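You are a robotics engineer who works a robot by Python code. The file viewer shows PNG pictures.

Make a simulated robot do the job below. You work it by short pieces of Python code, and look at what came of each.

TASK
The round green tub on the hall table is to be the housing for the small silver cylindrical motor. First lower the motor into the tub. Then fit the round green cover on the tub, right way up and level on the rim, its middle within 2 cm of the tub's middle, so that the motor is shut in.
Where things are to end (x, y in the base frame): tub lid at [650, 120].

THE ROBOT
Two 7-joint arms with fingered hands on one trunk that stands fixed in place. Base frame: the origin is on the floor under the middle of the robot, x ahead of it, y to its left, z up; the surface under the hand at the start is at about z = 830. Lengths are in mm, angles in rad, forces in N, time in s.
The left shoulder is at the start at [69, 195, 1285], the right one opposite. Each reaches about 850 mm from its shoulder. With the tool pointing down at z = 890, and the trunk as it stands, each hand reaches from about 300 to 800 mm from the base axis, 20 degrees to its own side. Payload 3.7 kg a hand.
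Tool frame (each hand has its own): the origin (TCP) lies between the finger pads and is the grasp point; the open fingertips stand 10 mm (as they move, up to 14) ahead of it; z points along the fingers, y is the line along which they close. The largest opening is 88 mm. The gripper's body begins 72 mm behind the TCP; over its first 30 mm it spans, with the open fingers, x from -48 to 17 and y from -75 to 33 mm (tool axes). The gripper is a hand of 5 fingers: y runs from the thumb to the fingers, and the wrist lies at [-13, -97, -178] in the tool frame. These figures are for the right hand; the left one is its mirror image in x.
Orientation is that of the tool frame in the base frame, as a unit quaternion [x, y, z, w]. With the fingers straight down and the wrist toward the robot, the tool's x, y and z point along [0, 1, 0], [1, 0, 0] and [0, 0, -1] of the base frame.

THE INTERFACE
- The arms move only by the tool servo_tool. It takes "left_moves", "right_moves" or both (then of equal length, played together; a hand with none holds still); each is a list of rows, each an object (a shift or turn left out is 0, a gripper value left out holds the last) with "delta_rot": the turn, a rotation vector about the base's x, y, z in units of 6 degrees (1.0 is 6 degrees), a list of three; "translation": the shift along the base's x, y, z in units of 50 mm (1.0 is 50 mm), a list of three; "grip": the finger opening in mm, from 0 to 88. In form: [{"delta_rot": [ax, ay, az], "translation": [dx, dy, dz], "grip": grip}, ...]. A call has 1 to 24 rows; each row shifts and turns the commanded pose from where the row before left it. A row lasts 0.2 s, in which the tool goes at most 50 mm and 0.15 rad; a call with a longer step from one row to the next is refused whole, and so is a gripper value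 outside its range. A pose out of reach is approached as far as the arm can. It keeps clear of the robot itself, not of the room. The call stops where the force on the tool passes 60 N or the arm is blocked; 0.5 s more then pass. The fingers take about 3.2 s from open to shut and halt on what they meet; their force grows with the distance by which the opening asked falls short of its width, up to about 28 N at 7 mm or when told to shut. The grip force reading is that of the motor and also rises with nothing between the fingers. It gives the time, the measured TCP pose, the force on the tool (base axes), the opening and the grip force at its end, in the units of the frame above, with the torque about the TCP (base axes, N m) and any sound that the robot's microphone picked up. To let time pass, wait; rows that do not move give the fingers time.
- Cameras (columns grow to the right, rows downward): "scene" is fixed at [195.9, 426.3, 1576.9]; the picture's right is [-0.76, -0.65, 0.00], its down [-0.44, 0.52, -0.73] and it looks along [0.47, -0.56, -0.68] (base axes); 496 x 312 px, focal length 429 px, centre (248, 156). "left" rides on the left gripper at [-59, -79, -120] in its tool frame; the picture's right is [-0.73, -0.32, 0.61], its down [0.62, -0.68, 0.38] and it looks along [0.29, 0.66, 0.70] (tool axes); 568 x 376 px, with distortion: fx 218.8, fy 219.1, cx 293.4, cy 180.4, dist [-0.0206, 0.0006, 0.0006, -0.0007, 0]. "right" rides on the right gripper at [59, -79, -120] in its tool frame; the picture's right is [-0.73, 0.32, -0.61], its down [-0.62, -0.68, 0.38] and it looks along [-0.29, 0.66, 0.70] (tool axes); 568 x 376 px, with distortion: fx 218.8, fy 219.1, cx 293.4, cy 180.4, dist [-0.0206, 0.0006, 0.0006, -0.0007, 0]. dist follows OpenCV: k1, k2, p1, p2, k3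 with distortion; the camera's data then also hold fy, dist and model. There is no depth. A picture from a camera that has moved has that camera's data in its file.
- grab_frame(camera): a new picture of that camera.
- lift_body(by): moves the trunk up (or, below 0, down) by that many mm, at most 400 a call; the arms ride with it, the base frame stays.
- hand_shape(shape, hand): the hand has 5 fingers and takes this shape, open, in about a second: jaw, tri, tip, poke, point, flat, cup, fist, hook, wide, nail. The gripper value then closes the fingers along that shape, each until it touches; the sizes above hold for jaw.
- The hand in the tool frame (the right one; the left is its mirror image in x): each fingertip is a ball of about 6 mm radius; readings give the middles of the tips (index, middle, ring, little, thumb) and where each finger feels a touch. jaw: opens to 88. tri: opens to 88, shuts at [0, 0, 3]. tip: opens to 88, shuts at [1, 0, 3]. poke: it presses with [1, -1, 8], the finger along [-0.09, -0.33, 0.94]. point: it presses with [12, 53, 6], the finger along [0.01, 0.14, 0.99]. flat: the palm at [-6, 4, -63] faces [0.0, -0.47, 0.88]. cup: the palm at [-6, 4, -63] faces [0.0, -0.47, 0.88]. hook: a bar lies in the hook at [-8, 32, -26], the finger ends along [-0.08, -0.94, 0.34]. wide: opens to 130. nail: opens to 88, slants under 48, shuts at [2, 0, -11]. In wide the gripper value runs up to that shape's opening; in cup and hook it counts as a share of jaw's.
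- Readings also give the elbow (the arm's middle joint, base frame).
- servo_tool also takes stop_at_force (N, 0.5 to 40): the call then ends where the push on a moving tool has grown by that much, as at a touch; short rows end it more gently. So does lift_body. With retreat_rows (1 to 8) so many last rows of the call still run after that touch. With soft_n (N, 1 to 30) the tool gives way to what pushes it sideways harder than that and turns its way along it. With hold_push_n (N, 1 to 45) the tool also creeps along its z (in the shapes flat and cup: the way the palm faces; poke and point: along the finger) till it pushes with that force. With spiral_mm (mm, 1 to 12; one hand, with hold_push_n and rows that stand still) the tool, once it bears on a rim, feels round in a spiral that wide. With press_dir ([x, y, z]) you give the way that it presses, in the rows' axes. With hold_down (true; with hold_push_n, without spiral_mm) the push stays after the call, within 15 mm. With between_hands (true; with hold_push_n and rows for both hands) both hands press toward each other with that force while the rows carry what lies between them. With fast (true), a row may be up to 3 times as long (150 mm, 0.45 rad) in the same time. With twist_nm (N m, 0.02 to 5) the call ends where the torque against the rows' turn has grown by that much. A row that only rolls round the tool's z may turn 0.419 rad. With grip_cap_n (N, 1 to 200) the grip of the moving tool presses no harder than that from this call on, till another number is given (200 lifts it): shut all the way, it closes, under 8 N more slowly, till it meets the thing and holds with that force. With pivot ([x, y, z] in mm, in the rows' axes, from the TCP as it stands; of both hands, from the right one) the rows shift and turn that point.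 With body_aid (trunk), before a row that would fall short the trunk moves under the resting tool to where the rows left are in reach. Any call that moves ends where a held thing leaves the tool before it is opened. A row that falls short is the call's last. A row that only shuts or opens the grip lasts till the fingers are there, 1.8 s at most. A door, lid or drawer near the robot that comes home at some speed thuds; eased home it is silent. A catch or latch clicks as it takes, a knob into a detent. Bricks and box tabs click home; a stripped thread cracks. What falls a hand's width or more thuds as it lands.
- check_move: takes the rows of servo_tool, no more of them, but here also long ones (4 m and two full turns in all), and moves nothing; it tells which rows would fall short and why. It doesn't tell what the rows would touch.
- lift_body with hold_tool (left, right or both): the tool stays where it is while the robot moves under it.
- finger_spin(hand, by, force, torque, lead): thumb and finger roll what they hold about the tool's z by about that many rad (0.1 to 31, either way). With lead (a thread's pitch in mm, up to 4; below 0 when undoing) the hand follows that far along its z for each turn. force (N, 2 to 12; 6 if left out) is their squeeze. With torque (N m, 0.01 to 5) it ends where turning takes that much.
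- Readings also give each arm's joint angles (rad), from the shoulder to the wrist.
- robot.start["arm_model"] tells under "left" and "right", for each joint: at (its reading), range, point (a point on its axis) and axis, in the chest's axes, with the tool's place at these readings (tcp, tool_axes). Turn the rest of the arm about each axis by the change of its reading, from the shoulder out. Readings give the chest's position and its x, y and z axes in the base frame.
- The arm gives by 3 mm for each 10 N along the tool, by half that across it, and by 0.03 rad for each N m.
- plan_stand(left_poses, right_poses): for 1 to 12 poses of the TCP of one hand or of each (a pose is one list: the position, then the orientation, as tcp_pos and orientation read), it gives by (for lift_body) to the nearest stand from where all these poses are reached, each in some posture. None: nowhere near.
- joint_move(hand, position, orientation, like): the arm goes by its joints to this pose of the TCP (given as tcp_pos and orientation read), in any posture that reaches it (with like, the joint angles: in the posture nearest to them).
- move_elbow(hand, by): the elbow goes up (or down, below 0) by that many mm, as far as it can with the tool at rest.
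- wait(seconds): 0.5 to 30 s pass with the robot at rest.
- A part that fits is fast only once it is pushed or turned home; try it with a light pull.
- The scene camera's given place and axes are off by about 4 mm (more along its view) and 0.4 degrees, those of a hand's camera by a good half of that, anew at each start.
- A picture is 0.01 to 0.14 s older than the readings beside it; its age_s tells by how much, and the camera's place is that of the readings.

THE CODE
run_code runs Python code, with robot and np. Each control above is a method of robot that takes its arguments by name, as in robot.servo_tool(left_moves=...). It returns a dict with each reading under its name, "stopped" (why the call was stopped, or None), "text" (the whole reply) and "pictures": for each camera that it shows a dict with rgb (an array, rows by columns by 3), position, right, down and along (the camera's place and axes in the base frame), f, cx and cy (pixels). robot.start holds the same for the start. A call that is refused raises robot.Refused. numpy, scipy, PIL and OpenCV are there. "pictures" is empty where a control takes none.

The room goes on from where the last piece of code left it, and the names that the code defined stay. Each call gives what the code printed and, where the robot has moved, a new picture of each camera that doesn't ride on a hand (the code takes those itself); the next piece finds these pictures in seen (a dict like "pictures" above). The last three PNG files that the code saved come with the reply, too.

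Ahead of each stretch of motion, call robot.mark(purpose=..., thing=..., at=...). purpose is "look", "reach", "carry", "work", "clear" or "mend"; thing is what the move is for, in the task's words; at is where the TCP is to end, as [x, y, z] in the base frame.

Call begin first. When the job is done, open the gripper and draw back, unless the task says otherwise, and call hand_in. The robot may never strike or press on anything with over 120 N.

Request:
begin()

```text
The code runs in /workdir/runs/start0.
time: 0.0
left_tcp_pos: [494.7, 335.0, 1175.1]
left_orientation: [0.707, 0.707, 0.001, -0.001]
left_wrist_force: [1.0, 0.7, -0.3]
left_wrist_torque: [0.04, 0.04, -0.01]
left_finger_gap: 87.6
left_gripper_force: 0.0
left_shape: jaw
left_fingertips: [[-5.1, 49.0, 2.0], [9.0, 50.6, 2.9], [23.1, 49.9, -0.2], [35.3, 48.2, -15.7], [0.3, -50.1, 0.8]]
left_joint angles: [0.675, 0.951, -0.066, 2.107, 0.981, -1.796, 0.478]
left_elbow: [204.3, 465.2, 1142.1]
right_tcp_pos: [561.2, -201.4, 1152.7]
right_orientation: [0.707, 0.707, -0.001, 0.0]
right_wrist_force: [-0.5, 0.4, -0.5]
right_wrist_torque: [0.01, 0.02, -0.01]
right_finger_gap: 87.9
right_gripper_force: 0.0
right_shape: jaw
right_fingertips: [[5.5, 48.9, 1.5], [-9.1, 50.1, 2.4], [-22.3, 49.6, 0.4], [-36.2, 48.8, -16.0], [0.6, -50.2, 1.0]]
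right_joint angles: [0.838, 0.36, -0.213, 1.986, 0.419, -2.007, 0.365]
right_elbow: [308.2, -308.2, 1080.8]
trunk travel left (down, up): [-302.0, 114.0]
chest position: [48.4, -0.4, 1285.9]
chest axes: [[0.9981, 0.0, -0.0621], [0.0, 1.0, 0.0], [0.0621, 0.0, 0.9981]]
at 0 s; pictures: scene
```

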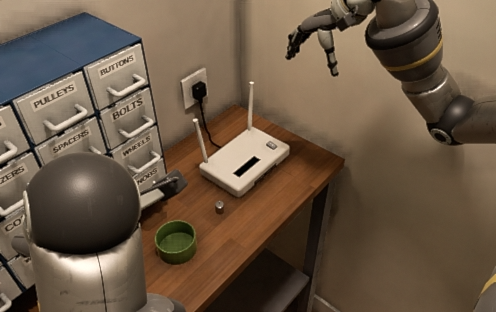

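```python
from PIL import Image
import cv2
print({k:v for k,v in robot.start.items() if k not in('pictures','text')})
P={}
for c in ['scene','left','right']:
    r=robot.grab_frame(camera=c)
    p=r['pictures'][c];P[c]=p
    print(c,{k:v for k,v in p.items() if k!='rgb'})
    im=Image.fromarray(np.array(p['rgb']).astype(np.uint8))
    im.resize((im.width*3,im.height*3),Image.LANCZOS).save(c+'.png')
```

```text
{'stopped': None, 'time': 0.0, 'left_tcp_pos': [494.7, 335.0, 1175.1], 'left_orientation': [0.707, 0.707, 0.001, -0.001], 'left_wrist_force': [1.0, 0.7, -0.3], 'left_wrist_torque': [0.04, 0.04, -0.01], 'left_finger_gap': 87.6, 'left_gripper_force': 0.0, 'left_shape': 'jaw', 'left_fingertips': [[-5.1, 49.0, 2.0], [9.0, 50.6, 2.9], [23.1, 49.9, -0.2], [35.3, 48.2, -15.7], [0.3, -50.1, 0.8]], 'left_joint angles': [0.675, 0.951, -0.066, 2.107, 0.981, -1.796, 0.478], 'left_elbow': [204.3, 465.2, 1142.1], 'right_tcp_pos': [561.2, -201.4, 1152.7], 'right_orientation': [0.707, 0.707, -0.001, 0.0], 'right_wrist_force': [-0.5, 0.4, -0.5], 'right_wrist_torque': [0.01, 0.02, -0.01], 'right_finger_gap': 87.9, 'right_gripper_force': 0.0, 'right_shape': 'jaw', 'right_fingertips': [[5.5, 48.9, 1.5], [-9.1, 50.1, 2.4], [-22.3, 49.6, 0.4], [-36.2, 48.8, -16.0], [0.6, -50.2, 1.0]], 'right_joint angles': [0.838, 0.36, -0.213, 1.986, 0.419, -2.007, 0.365], 'right_elbow': [308.2, -308.2, 1080.8], 'trunk travel left (down, up)': [-302.0, 114.0], 'chest position': [48.4, -0.4, 1285.9], 'chest axes': [[0.9981, 0.0, -0.0621], [0.0, 1.0, 0.0], [0.0621, 0.0, 0.9981]], 'arm_model': {'left': {'at': [0.67614, 0.95155, -0.06562, 2.10626, 0.98105, -1.79594, 0.47839], 'range': [[-1.15192, 2.96706], [-0.40143, 2.56563], [-2.56563, 2.56563], [0.03491, 2.51327], [-2.86234, 2.86234], [-2.00713, 2.00713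], [-3.00197, 3.00197]], 'point': [[20.0, 125.0, 0.0], [20.0, 195.0, 0.0], [56.3, 276.3, -45.2], [165.2, 464.9, -133.2], [237.4, 441.2, -64.0], [344.5, 347.6, 89.0], [380.3, 347.6, 47.2]], 'axis': [[0.0, -1.0, 0.0], [0.78, 0.0, 0.6258], [-0.3632, -0.8143, 0.4527], [0.4574, -0.5791, -0.6748], [-0.5127, 0.4483, -0.7322], [-0.3495, -0.888, -0.2989], [-0.6499, 0.0, 0.76]], 'slides': [False, False, False, False, False, False, False], 'tcp': [452.2, 335.0, -82.5], 'tool_axes': [[-0.0003, 1.0, -0.0003], [0.9981, 0.0004, 0.0617], [0.0617, -0.0003, -0.9981]]}, 'right': {'at': [0.83828, 0.35989, -0.21345, 1.98636, 0.41923, -2.008, 0.36512], 'range': [[-1.15192, 2.96706], [-0.40143, 2.56563], [-2.56563, 2.56563], [0.03491, 2.51327], [-2.86234, 2.86234], [-2.00713, 2.00713], [-3.00197, 3.00197]], 'point': [[20.0, -125.0, 0.0], [20.0, -195.0, 0.0], [89.5, -230.2, -62.5], [272.9, -306.2, -188.0], [336.7, -281.7, -111.3], [413.5, -214.1, 70.9], [449.3, -214.1, 29.1]], 'axis': [[0.0, -1.0, 0.0], [-0.6687, 0.0, -0.7435], [0.6959, -0.3521, -0.6259], [-0.1143, -0.9147, 0.3876], [0.3677, 0.3235, 0.8719], [0.2713, -0.9341, 0.2321], [0.6501, 0.0, -0.7598]], 'slides': [False, False, False, False, False, False, False], 'tcp': [521.2, -201.5, -100.6], 'tool_axes': [[0.0, 1.0, 0.0], [0.9981, 0.0, 0.062], [0.062, 0.0, -0.9981]]}}}
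scene {'position': array([ 195.9,  426.3, 1576.9]), 'right': array([-0.7628, -0.6466,  0.    ]), 'down': array([-0.4393,  0.5182, -0.7338]), 'along': array([ 0.4745, -0.5598, -0.6794]), 'f': 428.6, 'cx': 248.0, 'cy': 156.0, 'age_s': 0.034}
left {'position': array([ 416. ,  276.4, 1295.1]), 'right': array([-0.3242, -0.7259, -0.6067]), 'down': array([-0.6804,  0.6245, -0.3836]), 'along': array([ 0.6573,  0.2885, -0.6963]), 'f': 218.8, 'cx': 293.4, 'cy': 180.4, 'fy': 219.1, 'dist': array([-0.0206,  0.0006,  0.0006, -0.0007,  0.    ]), 'model': 'radial', 'age_s': 0.022}
right {'position': array([ 484.2, -142.7, 1272.6]), 'right': array([ 0.3224, -0.7257,  0.6079]), 'down': array([-0.6811, -0.6238, -0.3834]), 'along': array([ 0.6574, -0.2905, -0.6953]), 'f': 218.8, 'cx': 293.4, 'cy': 180.4, 'fy': 219.1, 'dist': array([-0.0206,  0.0006,  0.0006, -0.0007,  0.    ]), 'model': 'radial', 'age_s': 0.029}
at 0 s; pictures: scene.png, left.png, right.png
```

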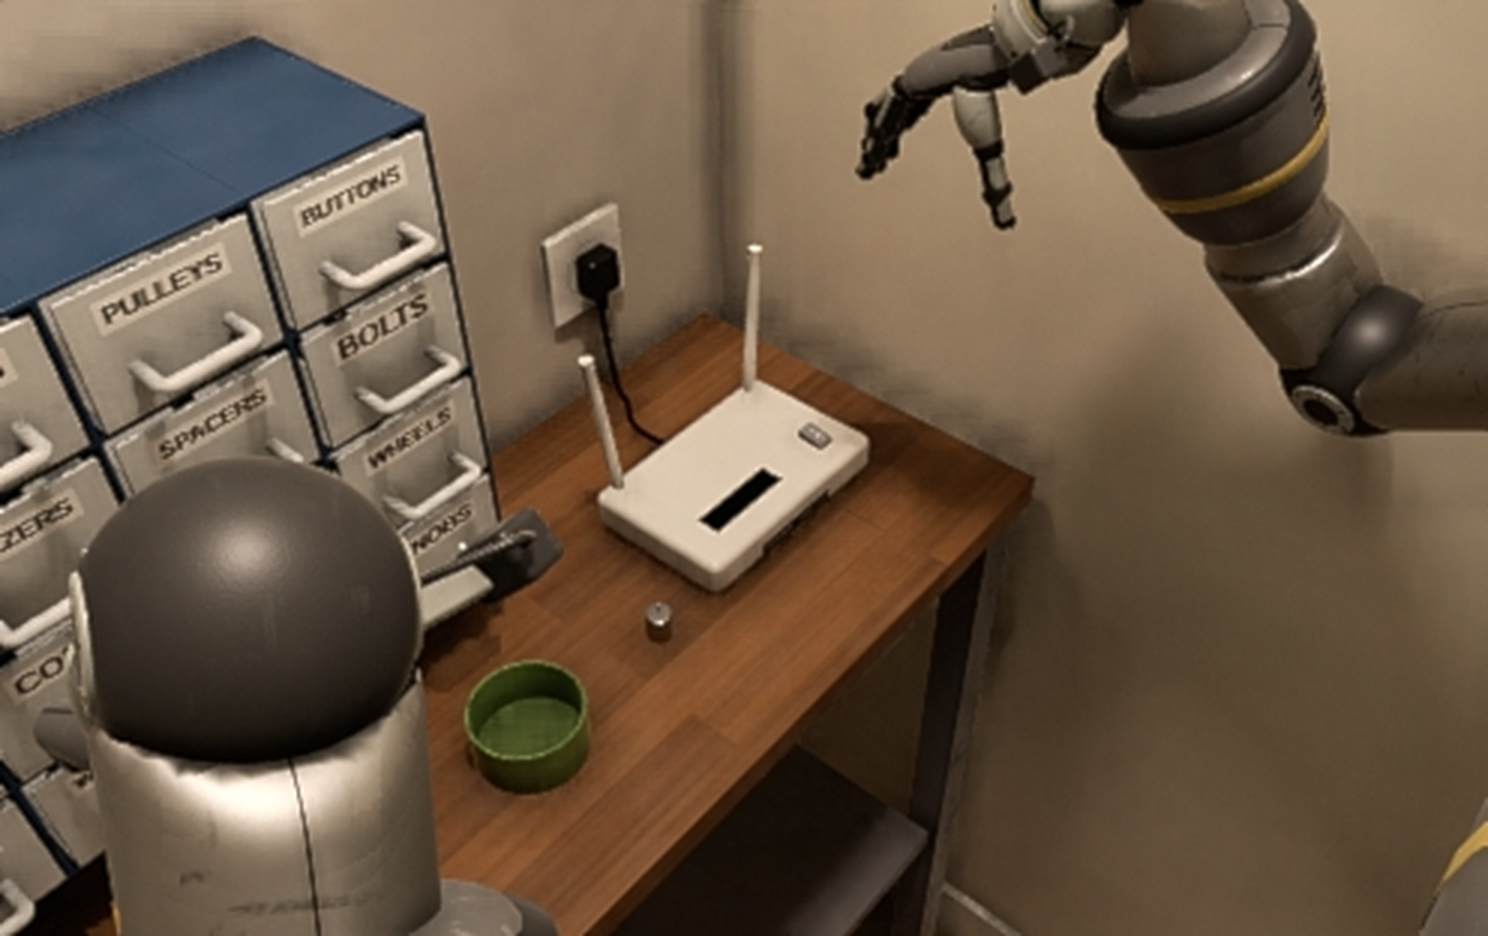

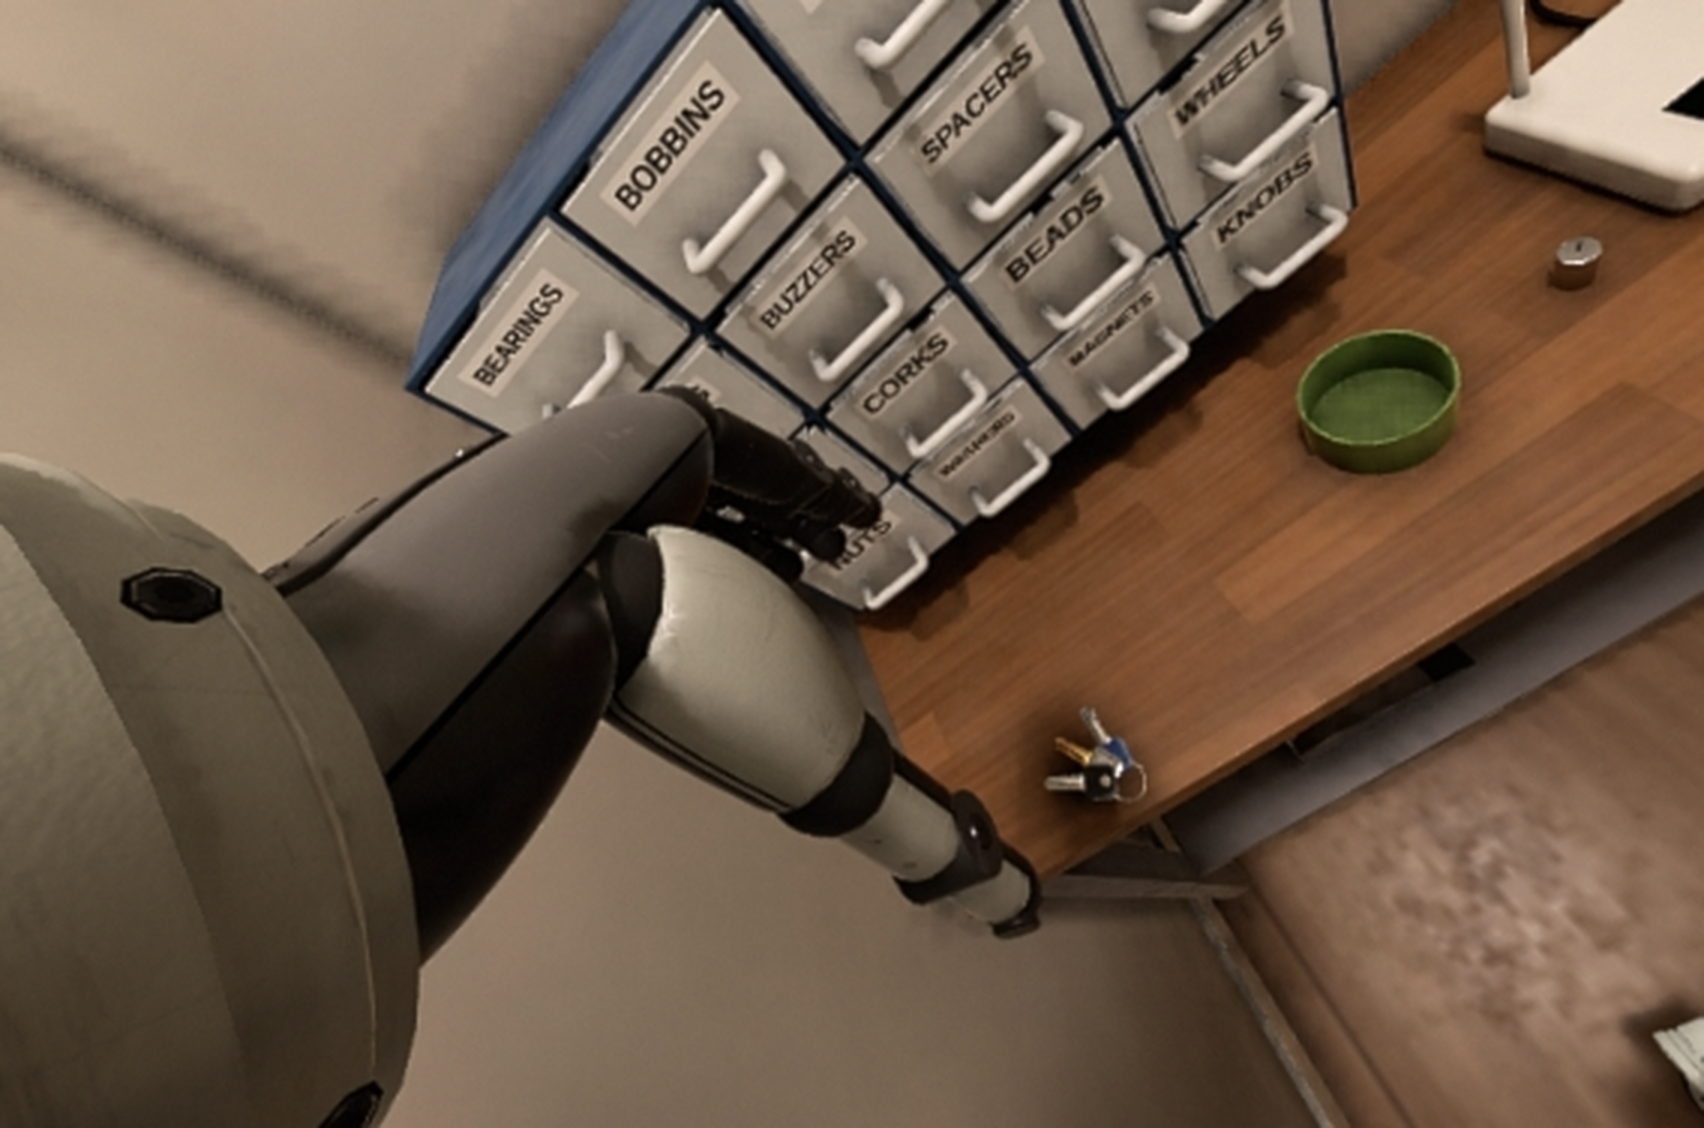

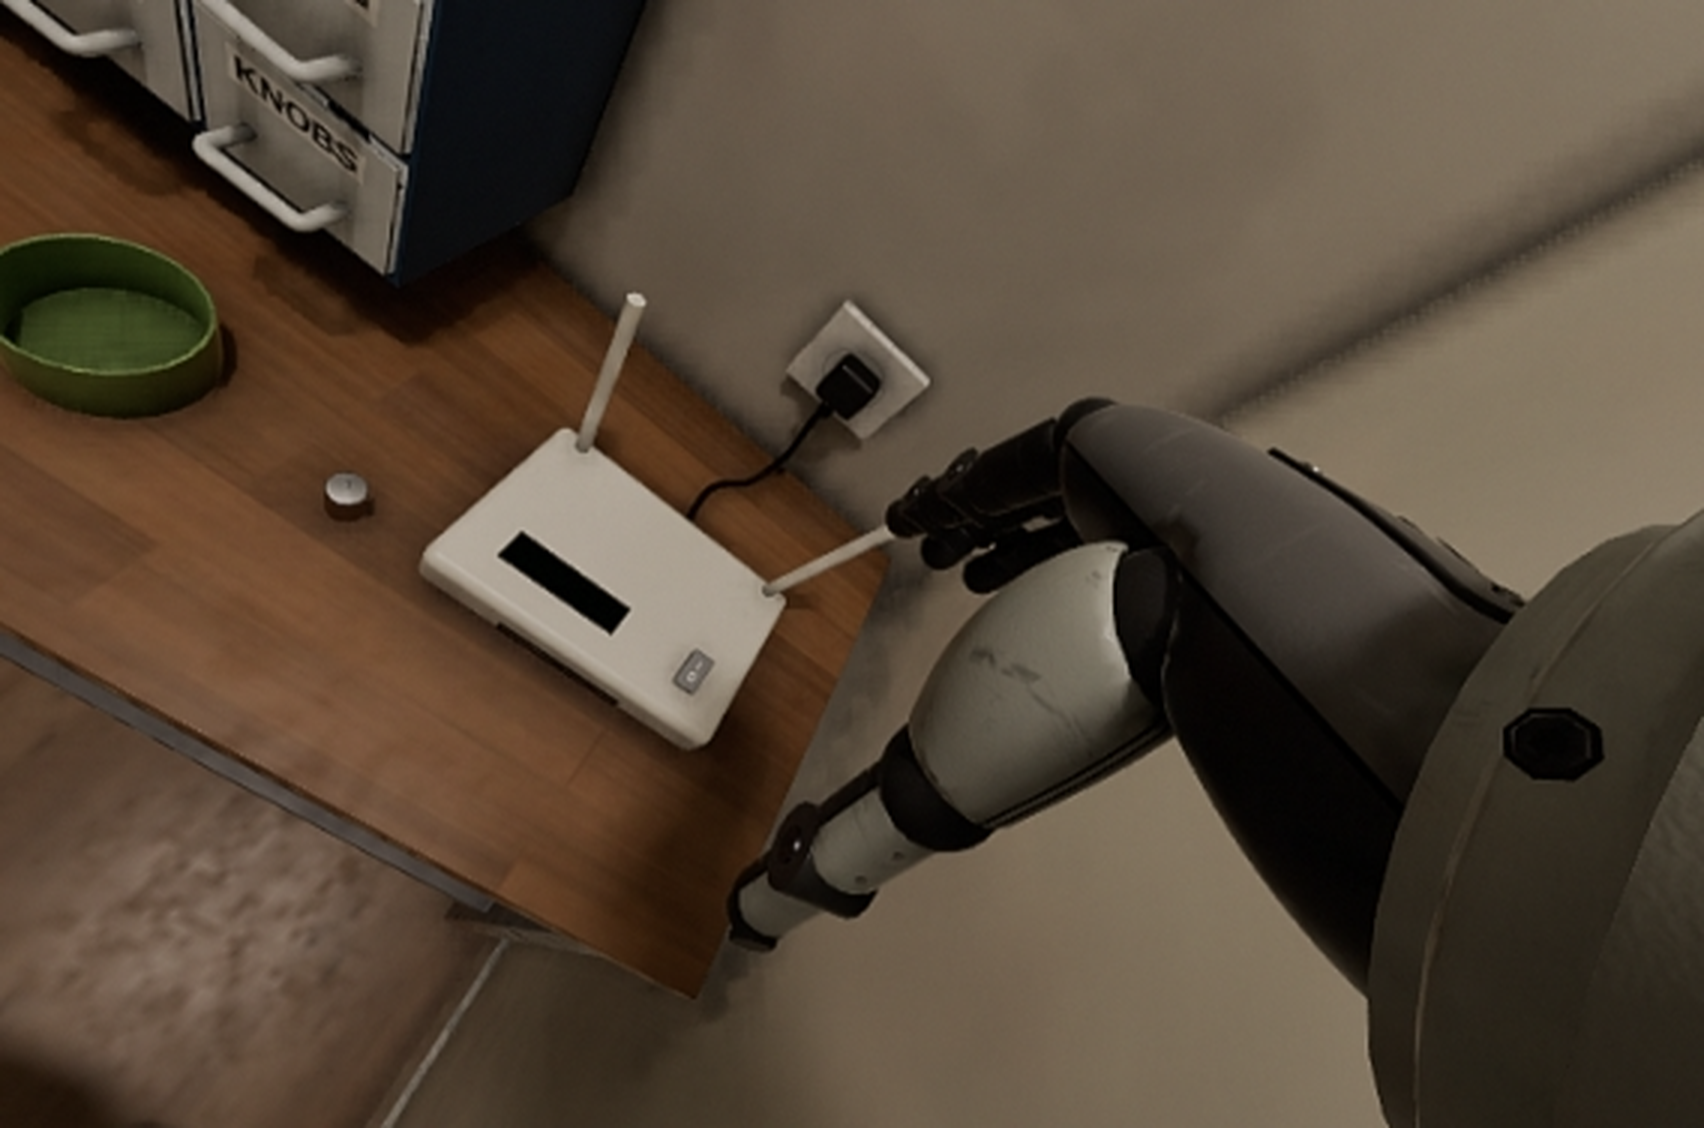

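```python
from scipy.spatial.transform import Rotation as Rot
from scipy.optimize import least_squares
np.set_printoptions(precision=3,suppress=True,linewidth=150)
def KD(p):
    K=np.array([[p['f'],0,p['cx']],[0,p.get('fy',p['f']),p['cy']],[0,0,1.]])
    return K,np.array(p.get('dist',np.zeros(5)),float)
def RC(p): return np.array([p['right'],p['down'],p['along']],float)
def ray(p,u,v):
    K,D=KD(p)
    x=cv2.undistortPoints(np.array([[[u,v]]],float),K,D)[0,0]
    d=RC(p).T@np.array([x[0],x[1],1]);return d/np.linalg.norm(d)
def onplane(p,u,v,z,ax=2):
    d=ray(p,u,v);o=np.array(p['position']);return o+d*(z-o[ax])/d[ax]
def proj(p,X):
    X=np.atleast_2d(np.array(X,float));K,D=KD(p)
    Xc=(X-np.array(p['position']))@RC(p).T
    return cv2.projectPoints(Xc,np.zeros(3),np.zeros(3),K,D)[0][:,0]
def tri(obs):
    A=np.zeros((3,3));b=np.zeros(3)
    for p,u,v in obs:
        d=ray(p,u,v);M=np.eye(3)-np.outer(d,d);A+=M;b+=M@np.array(p['position'])
    X=np.linalg.solve(A,b)
    return X,[proj(p,X)[0]-[u,v] for p,u,v in obs]
def crop(p,box,s,name,gain=1):
    im=Image.fromarray(np.clip(np.array(p['rgb']).astype(float)*gain,0,255).astype(np.uint8)).crop(box)
    im=im.resize((im.width*s,im.height*s),Image.BICUBIC);im.save(name);return im
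S,L,R=P['scene'],P['left'],P['right']
print('motor top',tri([(S,658/3,613/3),(L,1579/3,250/3),(R,346/3,488/3)]))
print('tub top',tri([(S,526/3,710/3),(L,1379/3,387/3),(R,100/3,305/3)]))
print('table corner',tri([(S,1033/3,478/3),(R,696/3,997/3)]))
print('cab corner',tri([(L,1355/3,210/3),(R,399/3,286/3)]))
print('cab left bottom',onplane(L,862/3,612/3,830))
print('keys',onplane(L,1100/3,770/3,830))
print('table edge',onplane(L,1050/3,870/3,830),onplane(L,1700/3,480/3,830),onplane(L,900/3,745/3,830))
crop(S,(130,180,250,280),10,'a.png');crop(L,(410,60,550,180),9,'b.png');crop(L,(180,90,340,220),9,'c.png')
```

```text
motor top (array([645.023, -13.269, 854.761]), [array([ 2.329, -1.033]), array([-3.873,  1.688]), array([-0.349, -0.314])])
tub top (array([644.327, 115.378, 869.605]), [array([ 2.985, -1.16 ]), array([-3.952,  1.401]), array([-0.119, -0.061])])
table corner (array([ 522.332, -346.461,  824.284]), [array([ 1.441, -0.048]), array([-0.152, -2.311])])
cab corner (array([737.146,  40.43 , 902.239]), [array([-0.775, -0.649]), array([-0.707,  0.89 ])])
cab left bottom [798.634 518.945 830.   ]
keys [555.461 394.386 830.   ]
table edge [518.327 460.067 830.   ] [513.757  46.955 830.   ] [659.323 533.238 830.   ]
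at 0 s; pictures: a.png, b.png, c.png
```

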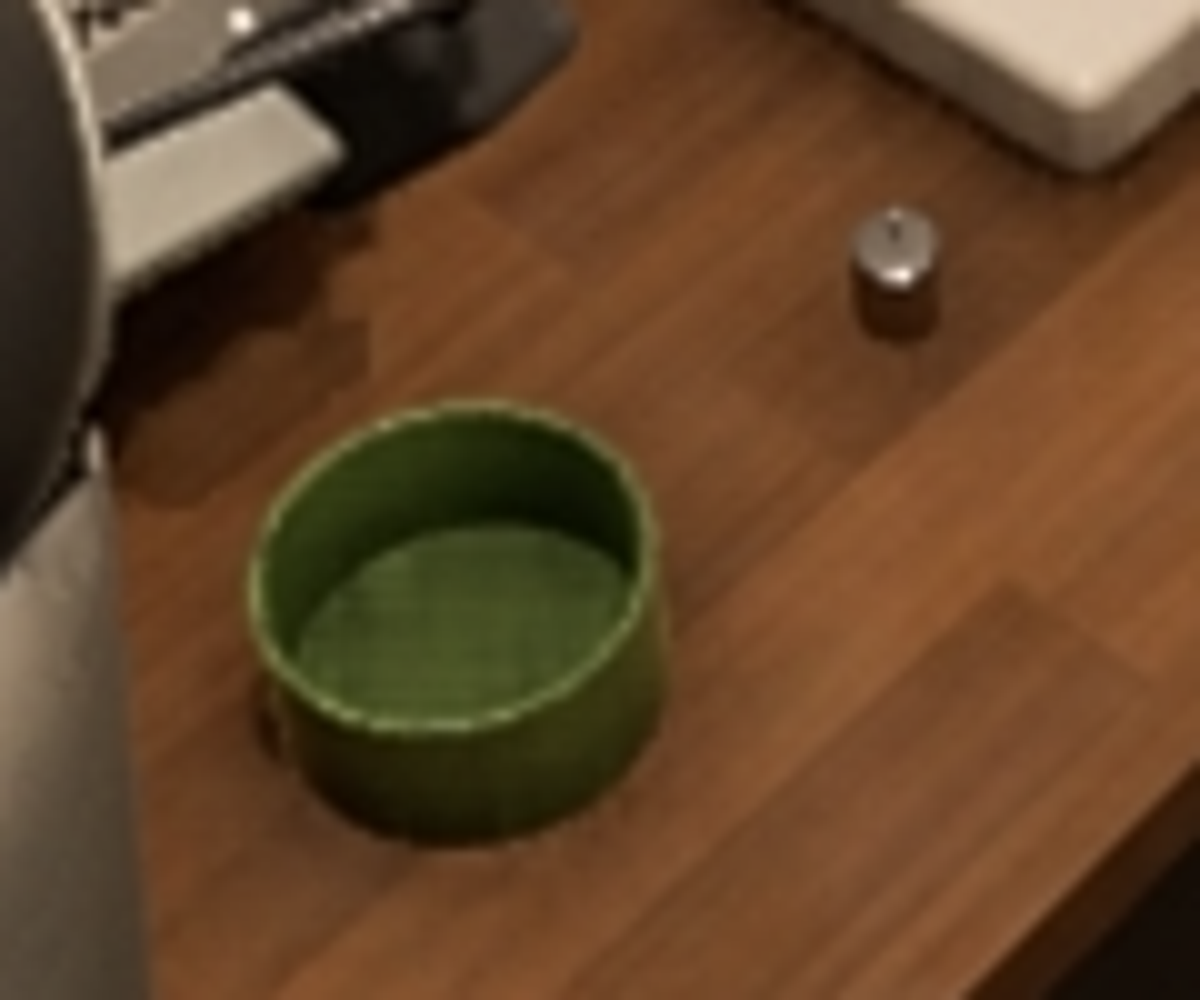

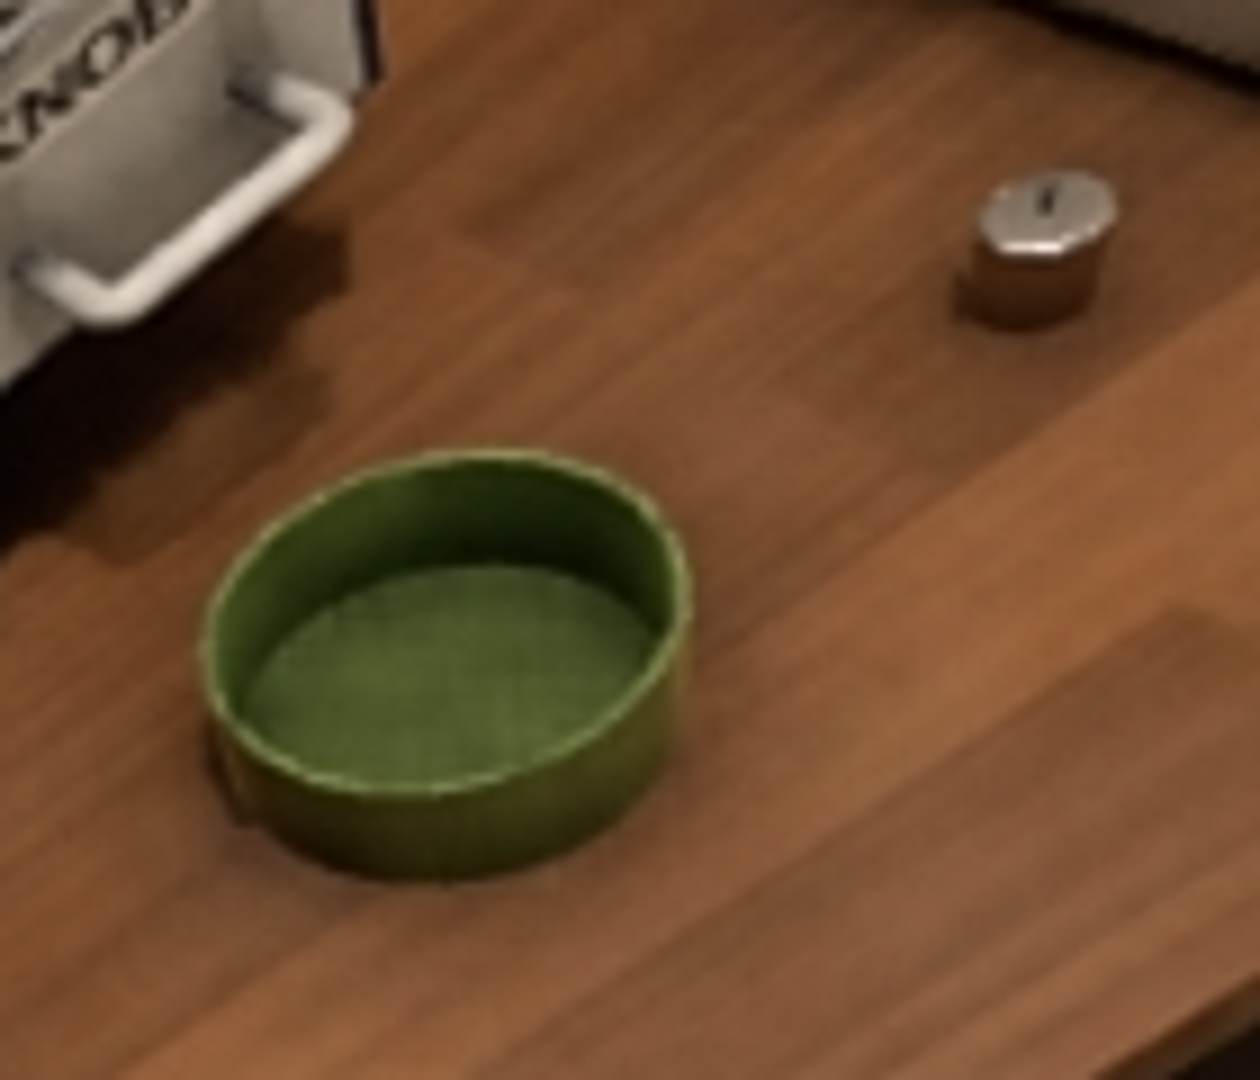

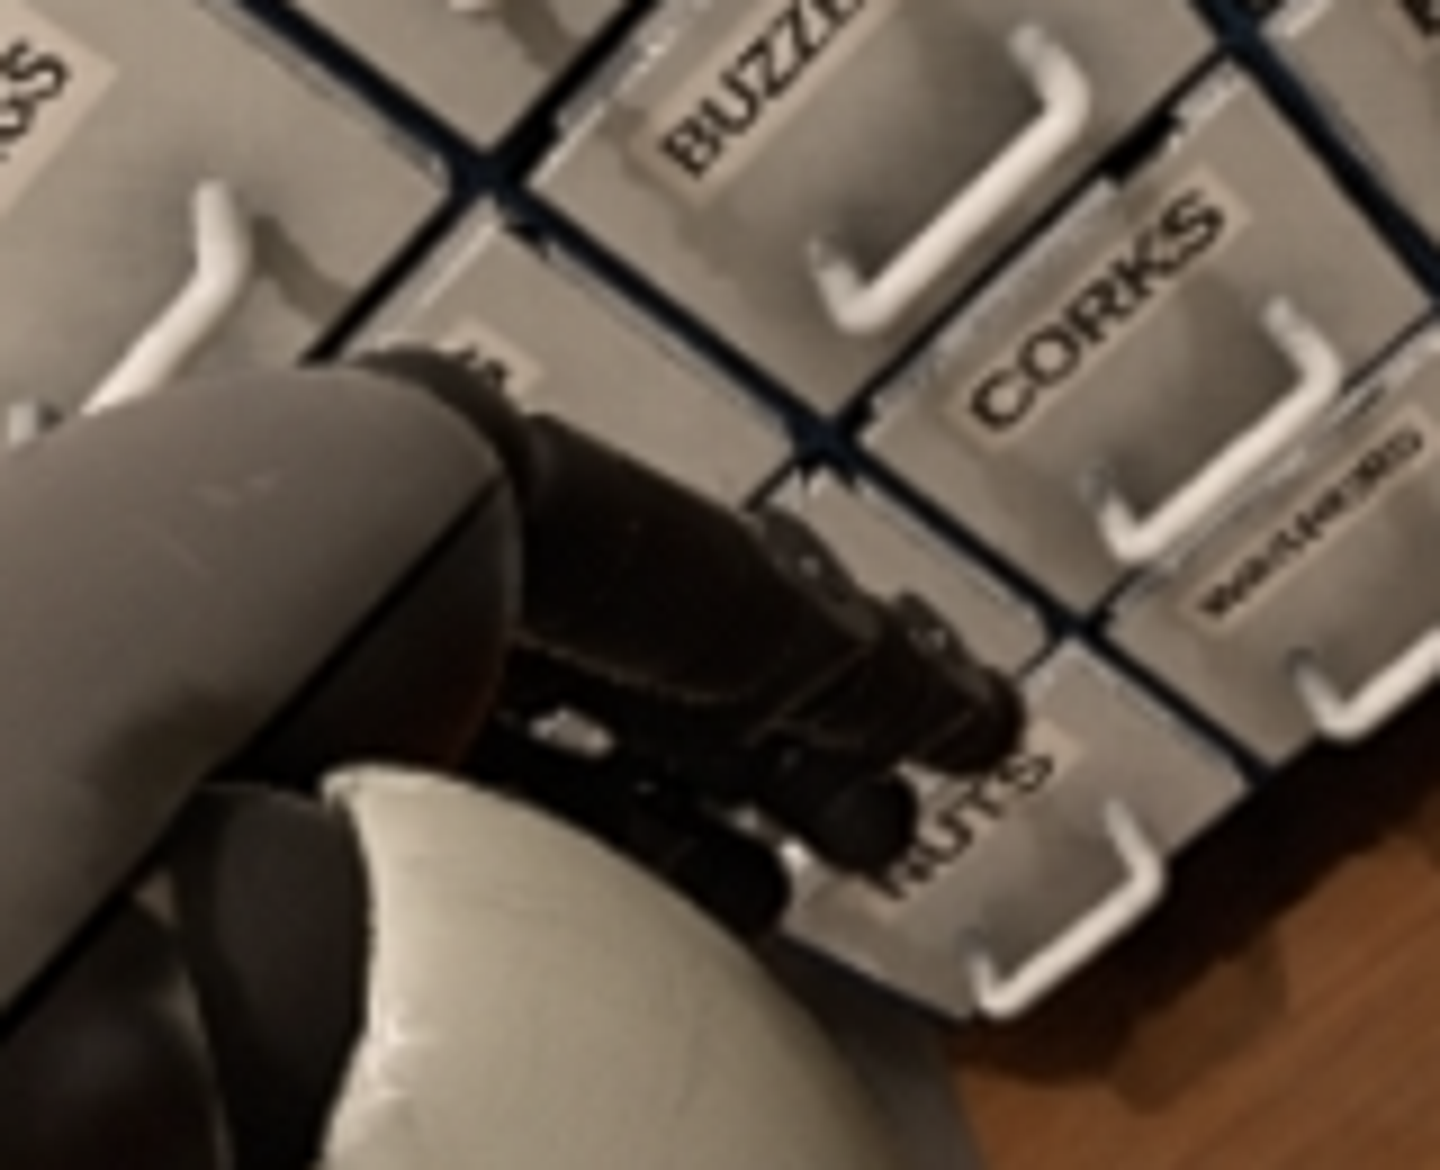

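```python
def rect(p,o,a,b,na,nb,step=1.0):
    A,B=np.meshgrid(np.arange(na)*step,np.arange(nb)*step)
    X=np.array(o,float)+A[...,None]*np.array(a,float)+B[...,None]*np.array(b,float)
    Xc=(X.reshape(-1,3)-np.array(p['position']))@RC(p).T
    K,D=KD(p)
    x=Xc[:,0]/Xc[:,2];y=Xc[:,1]/Xc[:,2];r2=x*x+y*y
    k=1+D[0]*r2+D[1]*r2*r2
    xd=x*k+2*D[2]*x*y+D[3]*(r2+2*x*x);yd=y*k+D[2]*(r2+2*y*y)+2*D[3]*x*y
    u=K[0,0]*xd+K[0,2]-0.5;v=K[1,1]*yd+K[1,2]-0.5
    u[Xc[:,2]<=0]=-100
    return cv2.remap(np.array(p['rgb']).astype(np.uint8),u.reshape(nb,na).astype(np.float32),v.reshape(nb,na).astype(np.float32),cv2.INTER_CUBIC)
def gam(im,g=0.6): return (255*(im/255.)**g).astype(np.uint8)
ims=[gam(rect(p,[950,600,830],[0,-1,0],[-1,0,0],1300,600,0.8)) for p in (S,L,R)]
Image.fromarray(np.vstack(ims)).save('a.png')
print(tri([(S,292/3,345/3),(L,1119/3,122/3)]))
Image.fromarray(gam(rect(L,[737,550,1320],[0,-1,0],[0,0,-1],1200,1000,0.5),0.8)).save('b.png')
im=Image.fromarray(gam(np.array(S['rgb']),0.55));im.resize((im.width*3,im.height*3),Image.BICUBIC).save('c.png')
```

```text
(array([1163.064,  -30.67 ,  803.409]), [array([-2.174,  8.485]), array([ 1.145, -8.573])])
at 0 s; pictures: a.png, b.png, c.png
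```

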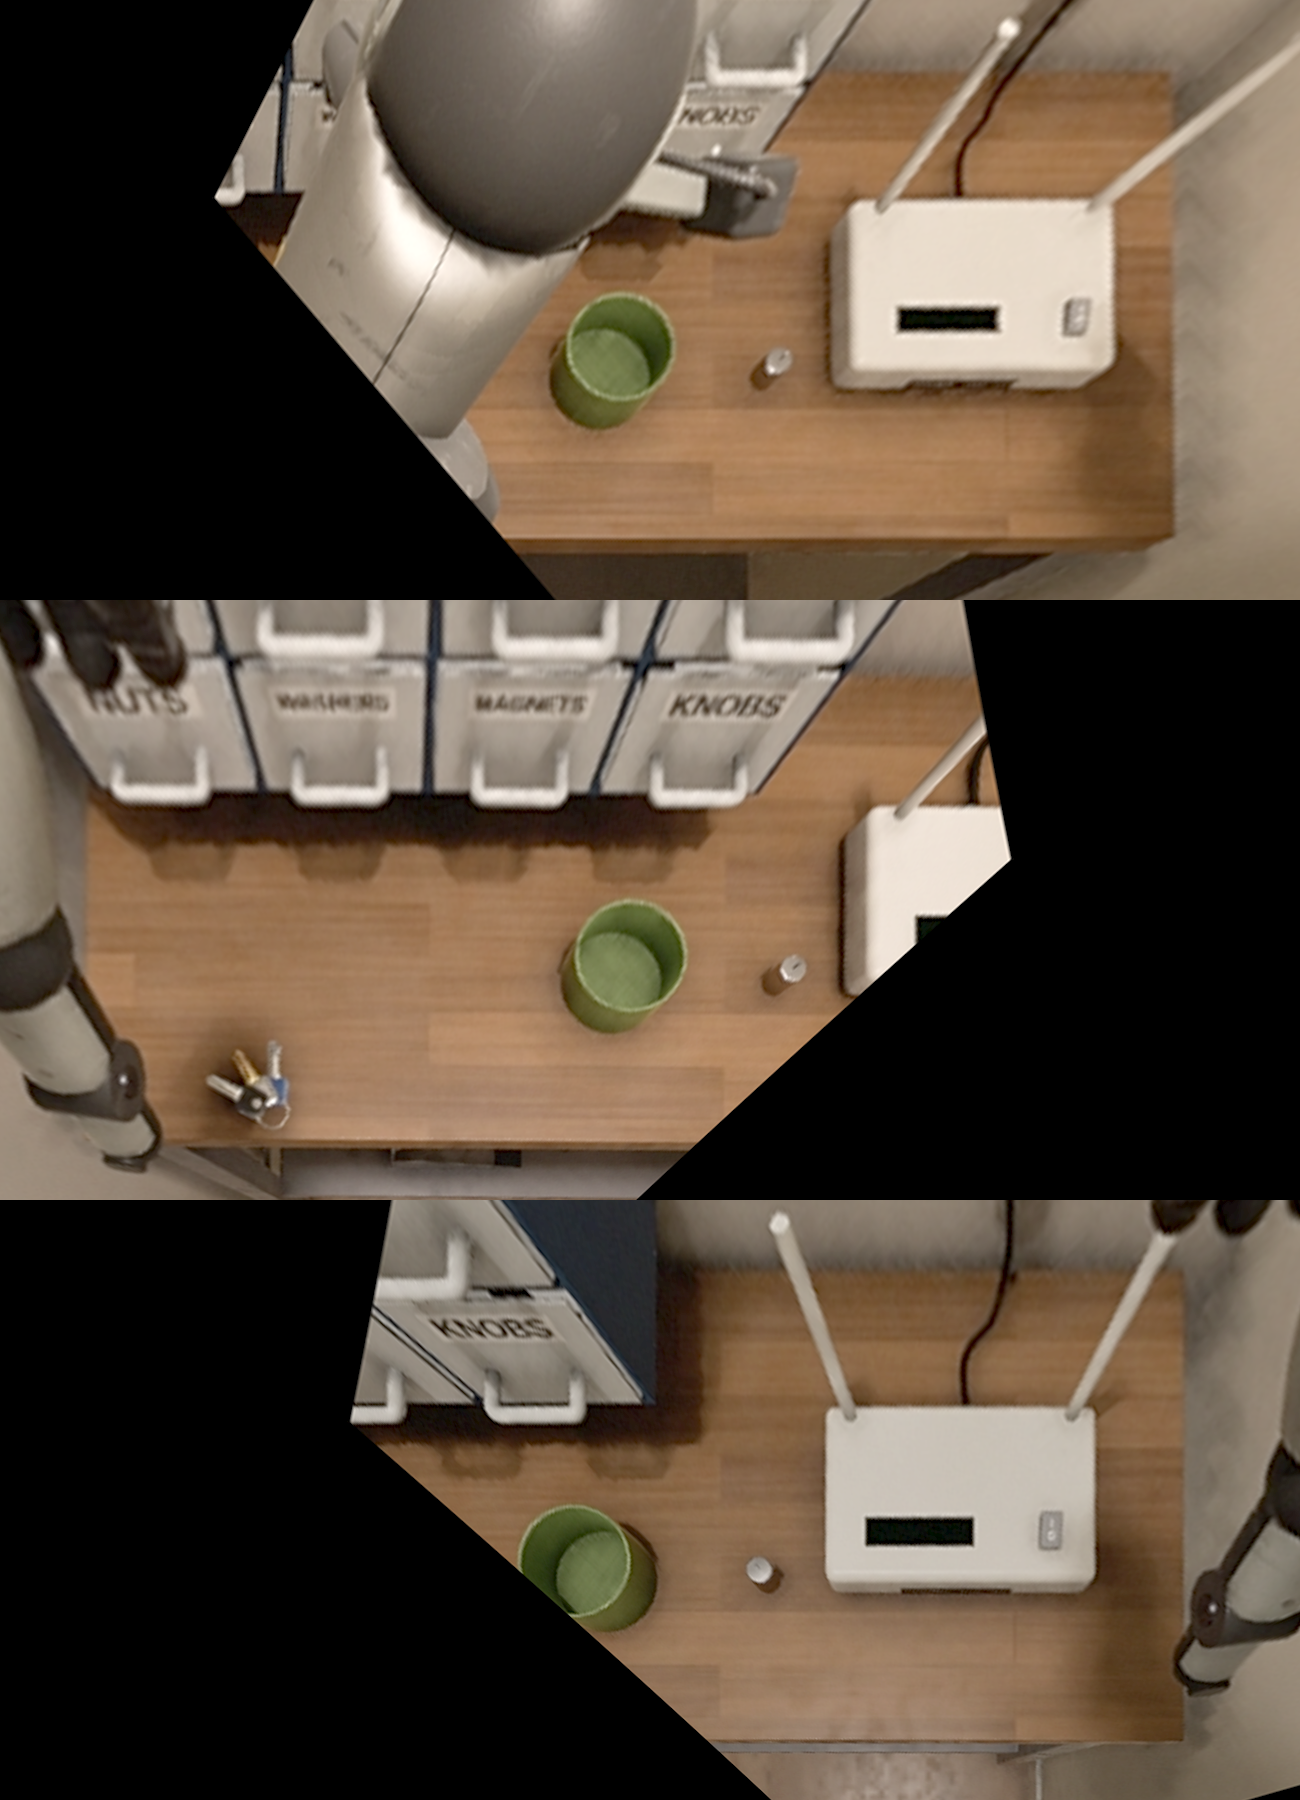

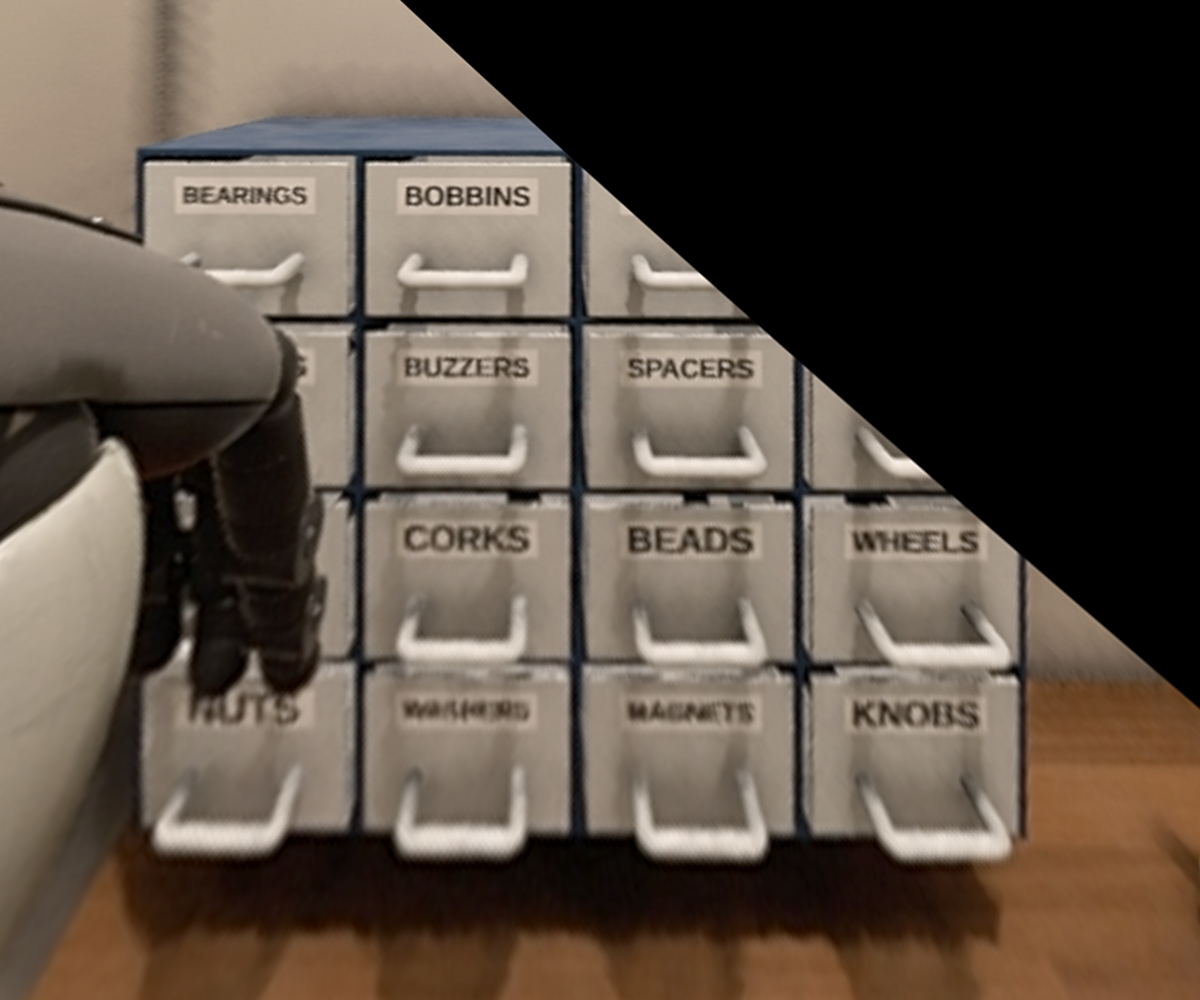

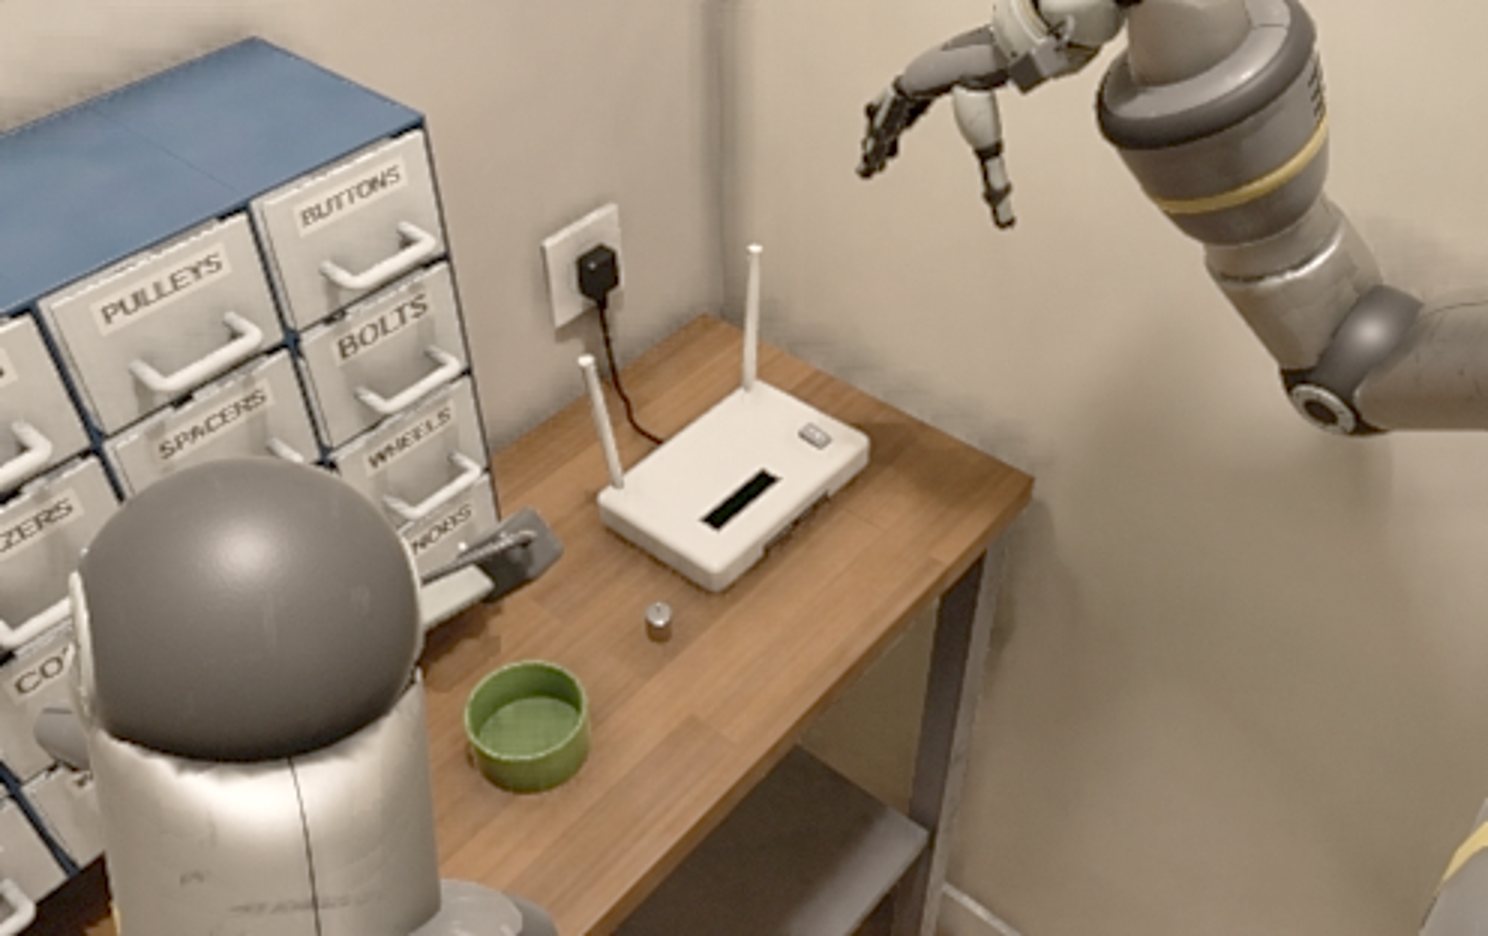

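```python
print('baseboard/floor',onplane(L,1215/3,900/3,0),onplane(L,1340/3,1120/3,0))
print('corner',onplane(L,10/3,145/3,893,0),onplane(L,400/3,360/3,893,0))
print('right corner',onplane(R,1230/3,412/3,893,0))
print('cab back',onplane(R,573/3,197/3,902))
R0=np.array([[0,1,0],[1,0,0],[0,0,-1.]]).T
def ori(yaw=0,pitch=0,roll=0):
    # pitch>0: fingers tip forward; roll about tool z first
    return Rot.from_euler('z',yaw,degrees=True)*Rot.from_euler('y',-pitch,degrees=True)*Rot.from_matrix(R0)*Rot.from_euler('z',roll,degrees=True)
last=dict(robot.start)
def pose(h='left'): return np.array(last[h+'_tcp_pos'],float),Rot.from_quat(last[h+'_orientation'])
def show(r,h='left'):
    global last
    last={**last,**{k:v for k,v in r.items()}}
    print('\n'.join(l for l in r['text'].split('\n') if not l.startswith('right' if h=='left' else 'left')))
def mkrows(ps,rs,gs=None):
    rows=[]
    for i in range(1,len(ps)):
        row={'translation':[float(v) for v in (np.array(ps[i])-np.array(ps[i-1]))/50],'delta_rot':[float(v) for v in (rs[i]*rs[i-1].inv()).as_rotvec()/np.radians(6)]}
        if gs is not None and gs[i] is not None: row['grip']=float(gs[i])
        rows.append(row)
    return rows
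def line(p1,r1=None,step=35,astep=0.11,grip=None,h='left',frm=None,ease=True,ctrl=None):
    p0,r0=frm if frm else pose(h);p1=np.array(p1,float);r1=r0 if r1 is None else r1
    rv=(r1*r0.inv()).as_rotvec()
    cp=[p0]+[np.array(c,float) for c in (ctrl or [])]+[p1]
    def bez(t):
        q=list(cp)
        while len(q)>1:q=[a+(b-a)*t for a,b in zip(q[:-1],q[1:])]
        return q[0]
    T=np.linspace(0,1,200);B=np.array([bez(t) for t in T]);s=np.r_[0,np.cumsum(np.linalg.norm(np.diff(B,axis=0),axis=1))]+T*1e-6
    n=int(np.ceil(max(s[-1]/step,np.linalg.norm(rv)/astep,1e-3)*(1.25 if ease else 1)))
    u=np.linspace(0,1,n+1)
    if ease:u=0.5*u+0.5*(3*u*u-2*u**3)
    ps=[bez(np.interp(x*s[-1],s,T)) for x in u];rs=[Rot.from_rotvec(rv*x)*r0 for x in u]
    return mkrows(ps,rs,[grip]*len(ps))
rows=line([640,-10,930],ori(-20),step=45,grip=45)
print(len(rows));print(robot.check_move(left_moves=rows)['text'])
rows=mkrows([pose()[0],[644,-16,930],[644,-16,845],[646,114,930],[646,114,848]],[pose()[1]]+[ori(-20)]*4)
print(robot.check_move(left_moves=rows))
```

```text
baseboard/floor [537.218 550.284   0.   ] [248.805 565.037   0.   ]
corner [ 893.     555.575 1414.876] [ 893.    562.07 1233.6 ]
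right corner [ 893.    -378.373 1148.7  ]
cab back [895.712  39.179 902.   ]
13
every row is in reach
left fingertips at the last pose, as now bent (base frame): [[685.0, -32.0, 928.0], [690.0, -19.0, 927.0], [695.0, -6.0, 930.0], [698.0, 7.0, 946.0], [593.0, 7.0, 929.0]]
{'stopped': None, 'text': 'every row is in reach\nleft fingertips at the last pose, as now bent (base frame): [[690.0, 93.0, 846.0], [696.0, 105.0, 845.0], [701.0, 119.0, 848.0], [704.0, 131.0, 864.0], [599.0, 131.0, 847.0]]', 'every row is in reach': '', 'left fingertips at the last pose, as now bent (base frame)': [[690.0, 93.0, 846.0], [696.0, 105.0, 845.0], [701.0, 119.0, 848.0], [704.0, 131.0, 864.0], [599.0, 131.0, 847.0]], 'pictures': {}}
at 0 s; pictures: scene
```

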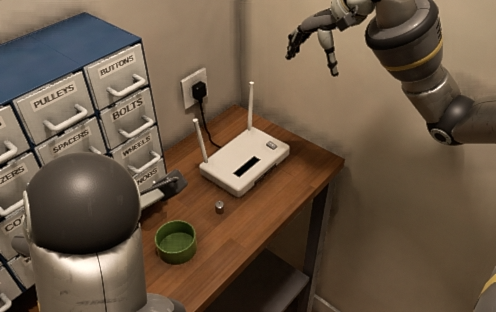

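```python
def snap(c='left',name=None,s=3,g=0.8):
    p=robot.grab_frame(camera=c)['pictures'][c]
    im=Image.fromarray(gam(np.array(p['rgb']),g));im.resize((im.width*s,im.height*s),Image.BICUBIC).save(name or c+'.png');return p
robot.mark(purpose='reach',thing='motor',at=[644,-16,845])
show(robot.hand_shape(shape='tri',hand='left'))
show(robot.servo_tool(left_moves=line([548,265,985],ori(-2),step=42,grip=60,ctrl=[[515,325,1050]])))
L1=snap()
```

```text
time: 0.9
left_tcp_pos: [494.7, 335.0, 1175.1]
left_orientation: [0.707, 0.707, 0.001, -0.001]
left_wrist_force: [0.0, -0.3, 0.3]
left_wrist_torque: [0.03, -0.01, 0.02]
left_finger_gap: 86.3
left_gripper_force: 0.1
left_shape: tri
left_fingertips: [[-6.9, 49.5, 1.7], [6.7, 50.4, 2.9], [20.0, -6.3, -42.1], [31.5, -6.9, -47.3], [0.3, -50.1, 0.8]]
left_joint angles: [0.675, 0.951, -0.066, 2.107, 0.981, -1.796, 0.478]
left_elbow: [204.3, 465.2, 1142.1]
trunk travel left (down, up): [-302.0, 114.0]
chest position: [48.4, -0.4, 1285.9]
chest axes: [[0.9981, 0.0, -0.0621], [0.0, 1.0, 0.0], [0.0621, 0.0, 0.9981]]
time: 2.8
left_tcp_pos: [548.1, 263.3, 987.4]
left_orientation: [0.72, 0.694, -0.002, 0.001]
left_wrist_force: [0.6, 0.0, -0.2]
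left_wrist_torque: [-0.01, 0.0, 0.01]
left_finger_gap: 60.9
left_gripper_force: 0.1
left_shape: tri
left_fingertips: [[-7.2, 35.2, 2.7], [7.5, 35.7, 3.4], [21.2, -6.2, -47.1], [31.6, -7.2, -51.9], [0.3, -36.1, 3.0]]
left_joint angles: [0.469, 0.756, -0.367, 1.943, 0.6, -1.388, 0.492]
left_elbow: [194.6, 412.7, 1066.7]
left joints allow a turn about the tool's z of: [3.491, -1.047]
trunk travel left (down, up): [-302.0, 114.0]
chest position: [48.6, -0.4, 1285.5]
chest axes: [[0.998, 0.0, -0.0628], [0.0, 1.0, 0.0], [0.0628, 0.0, 0.998]]
at 3 s; pictures: scene, left.png
```

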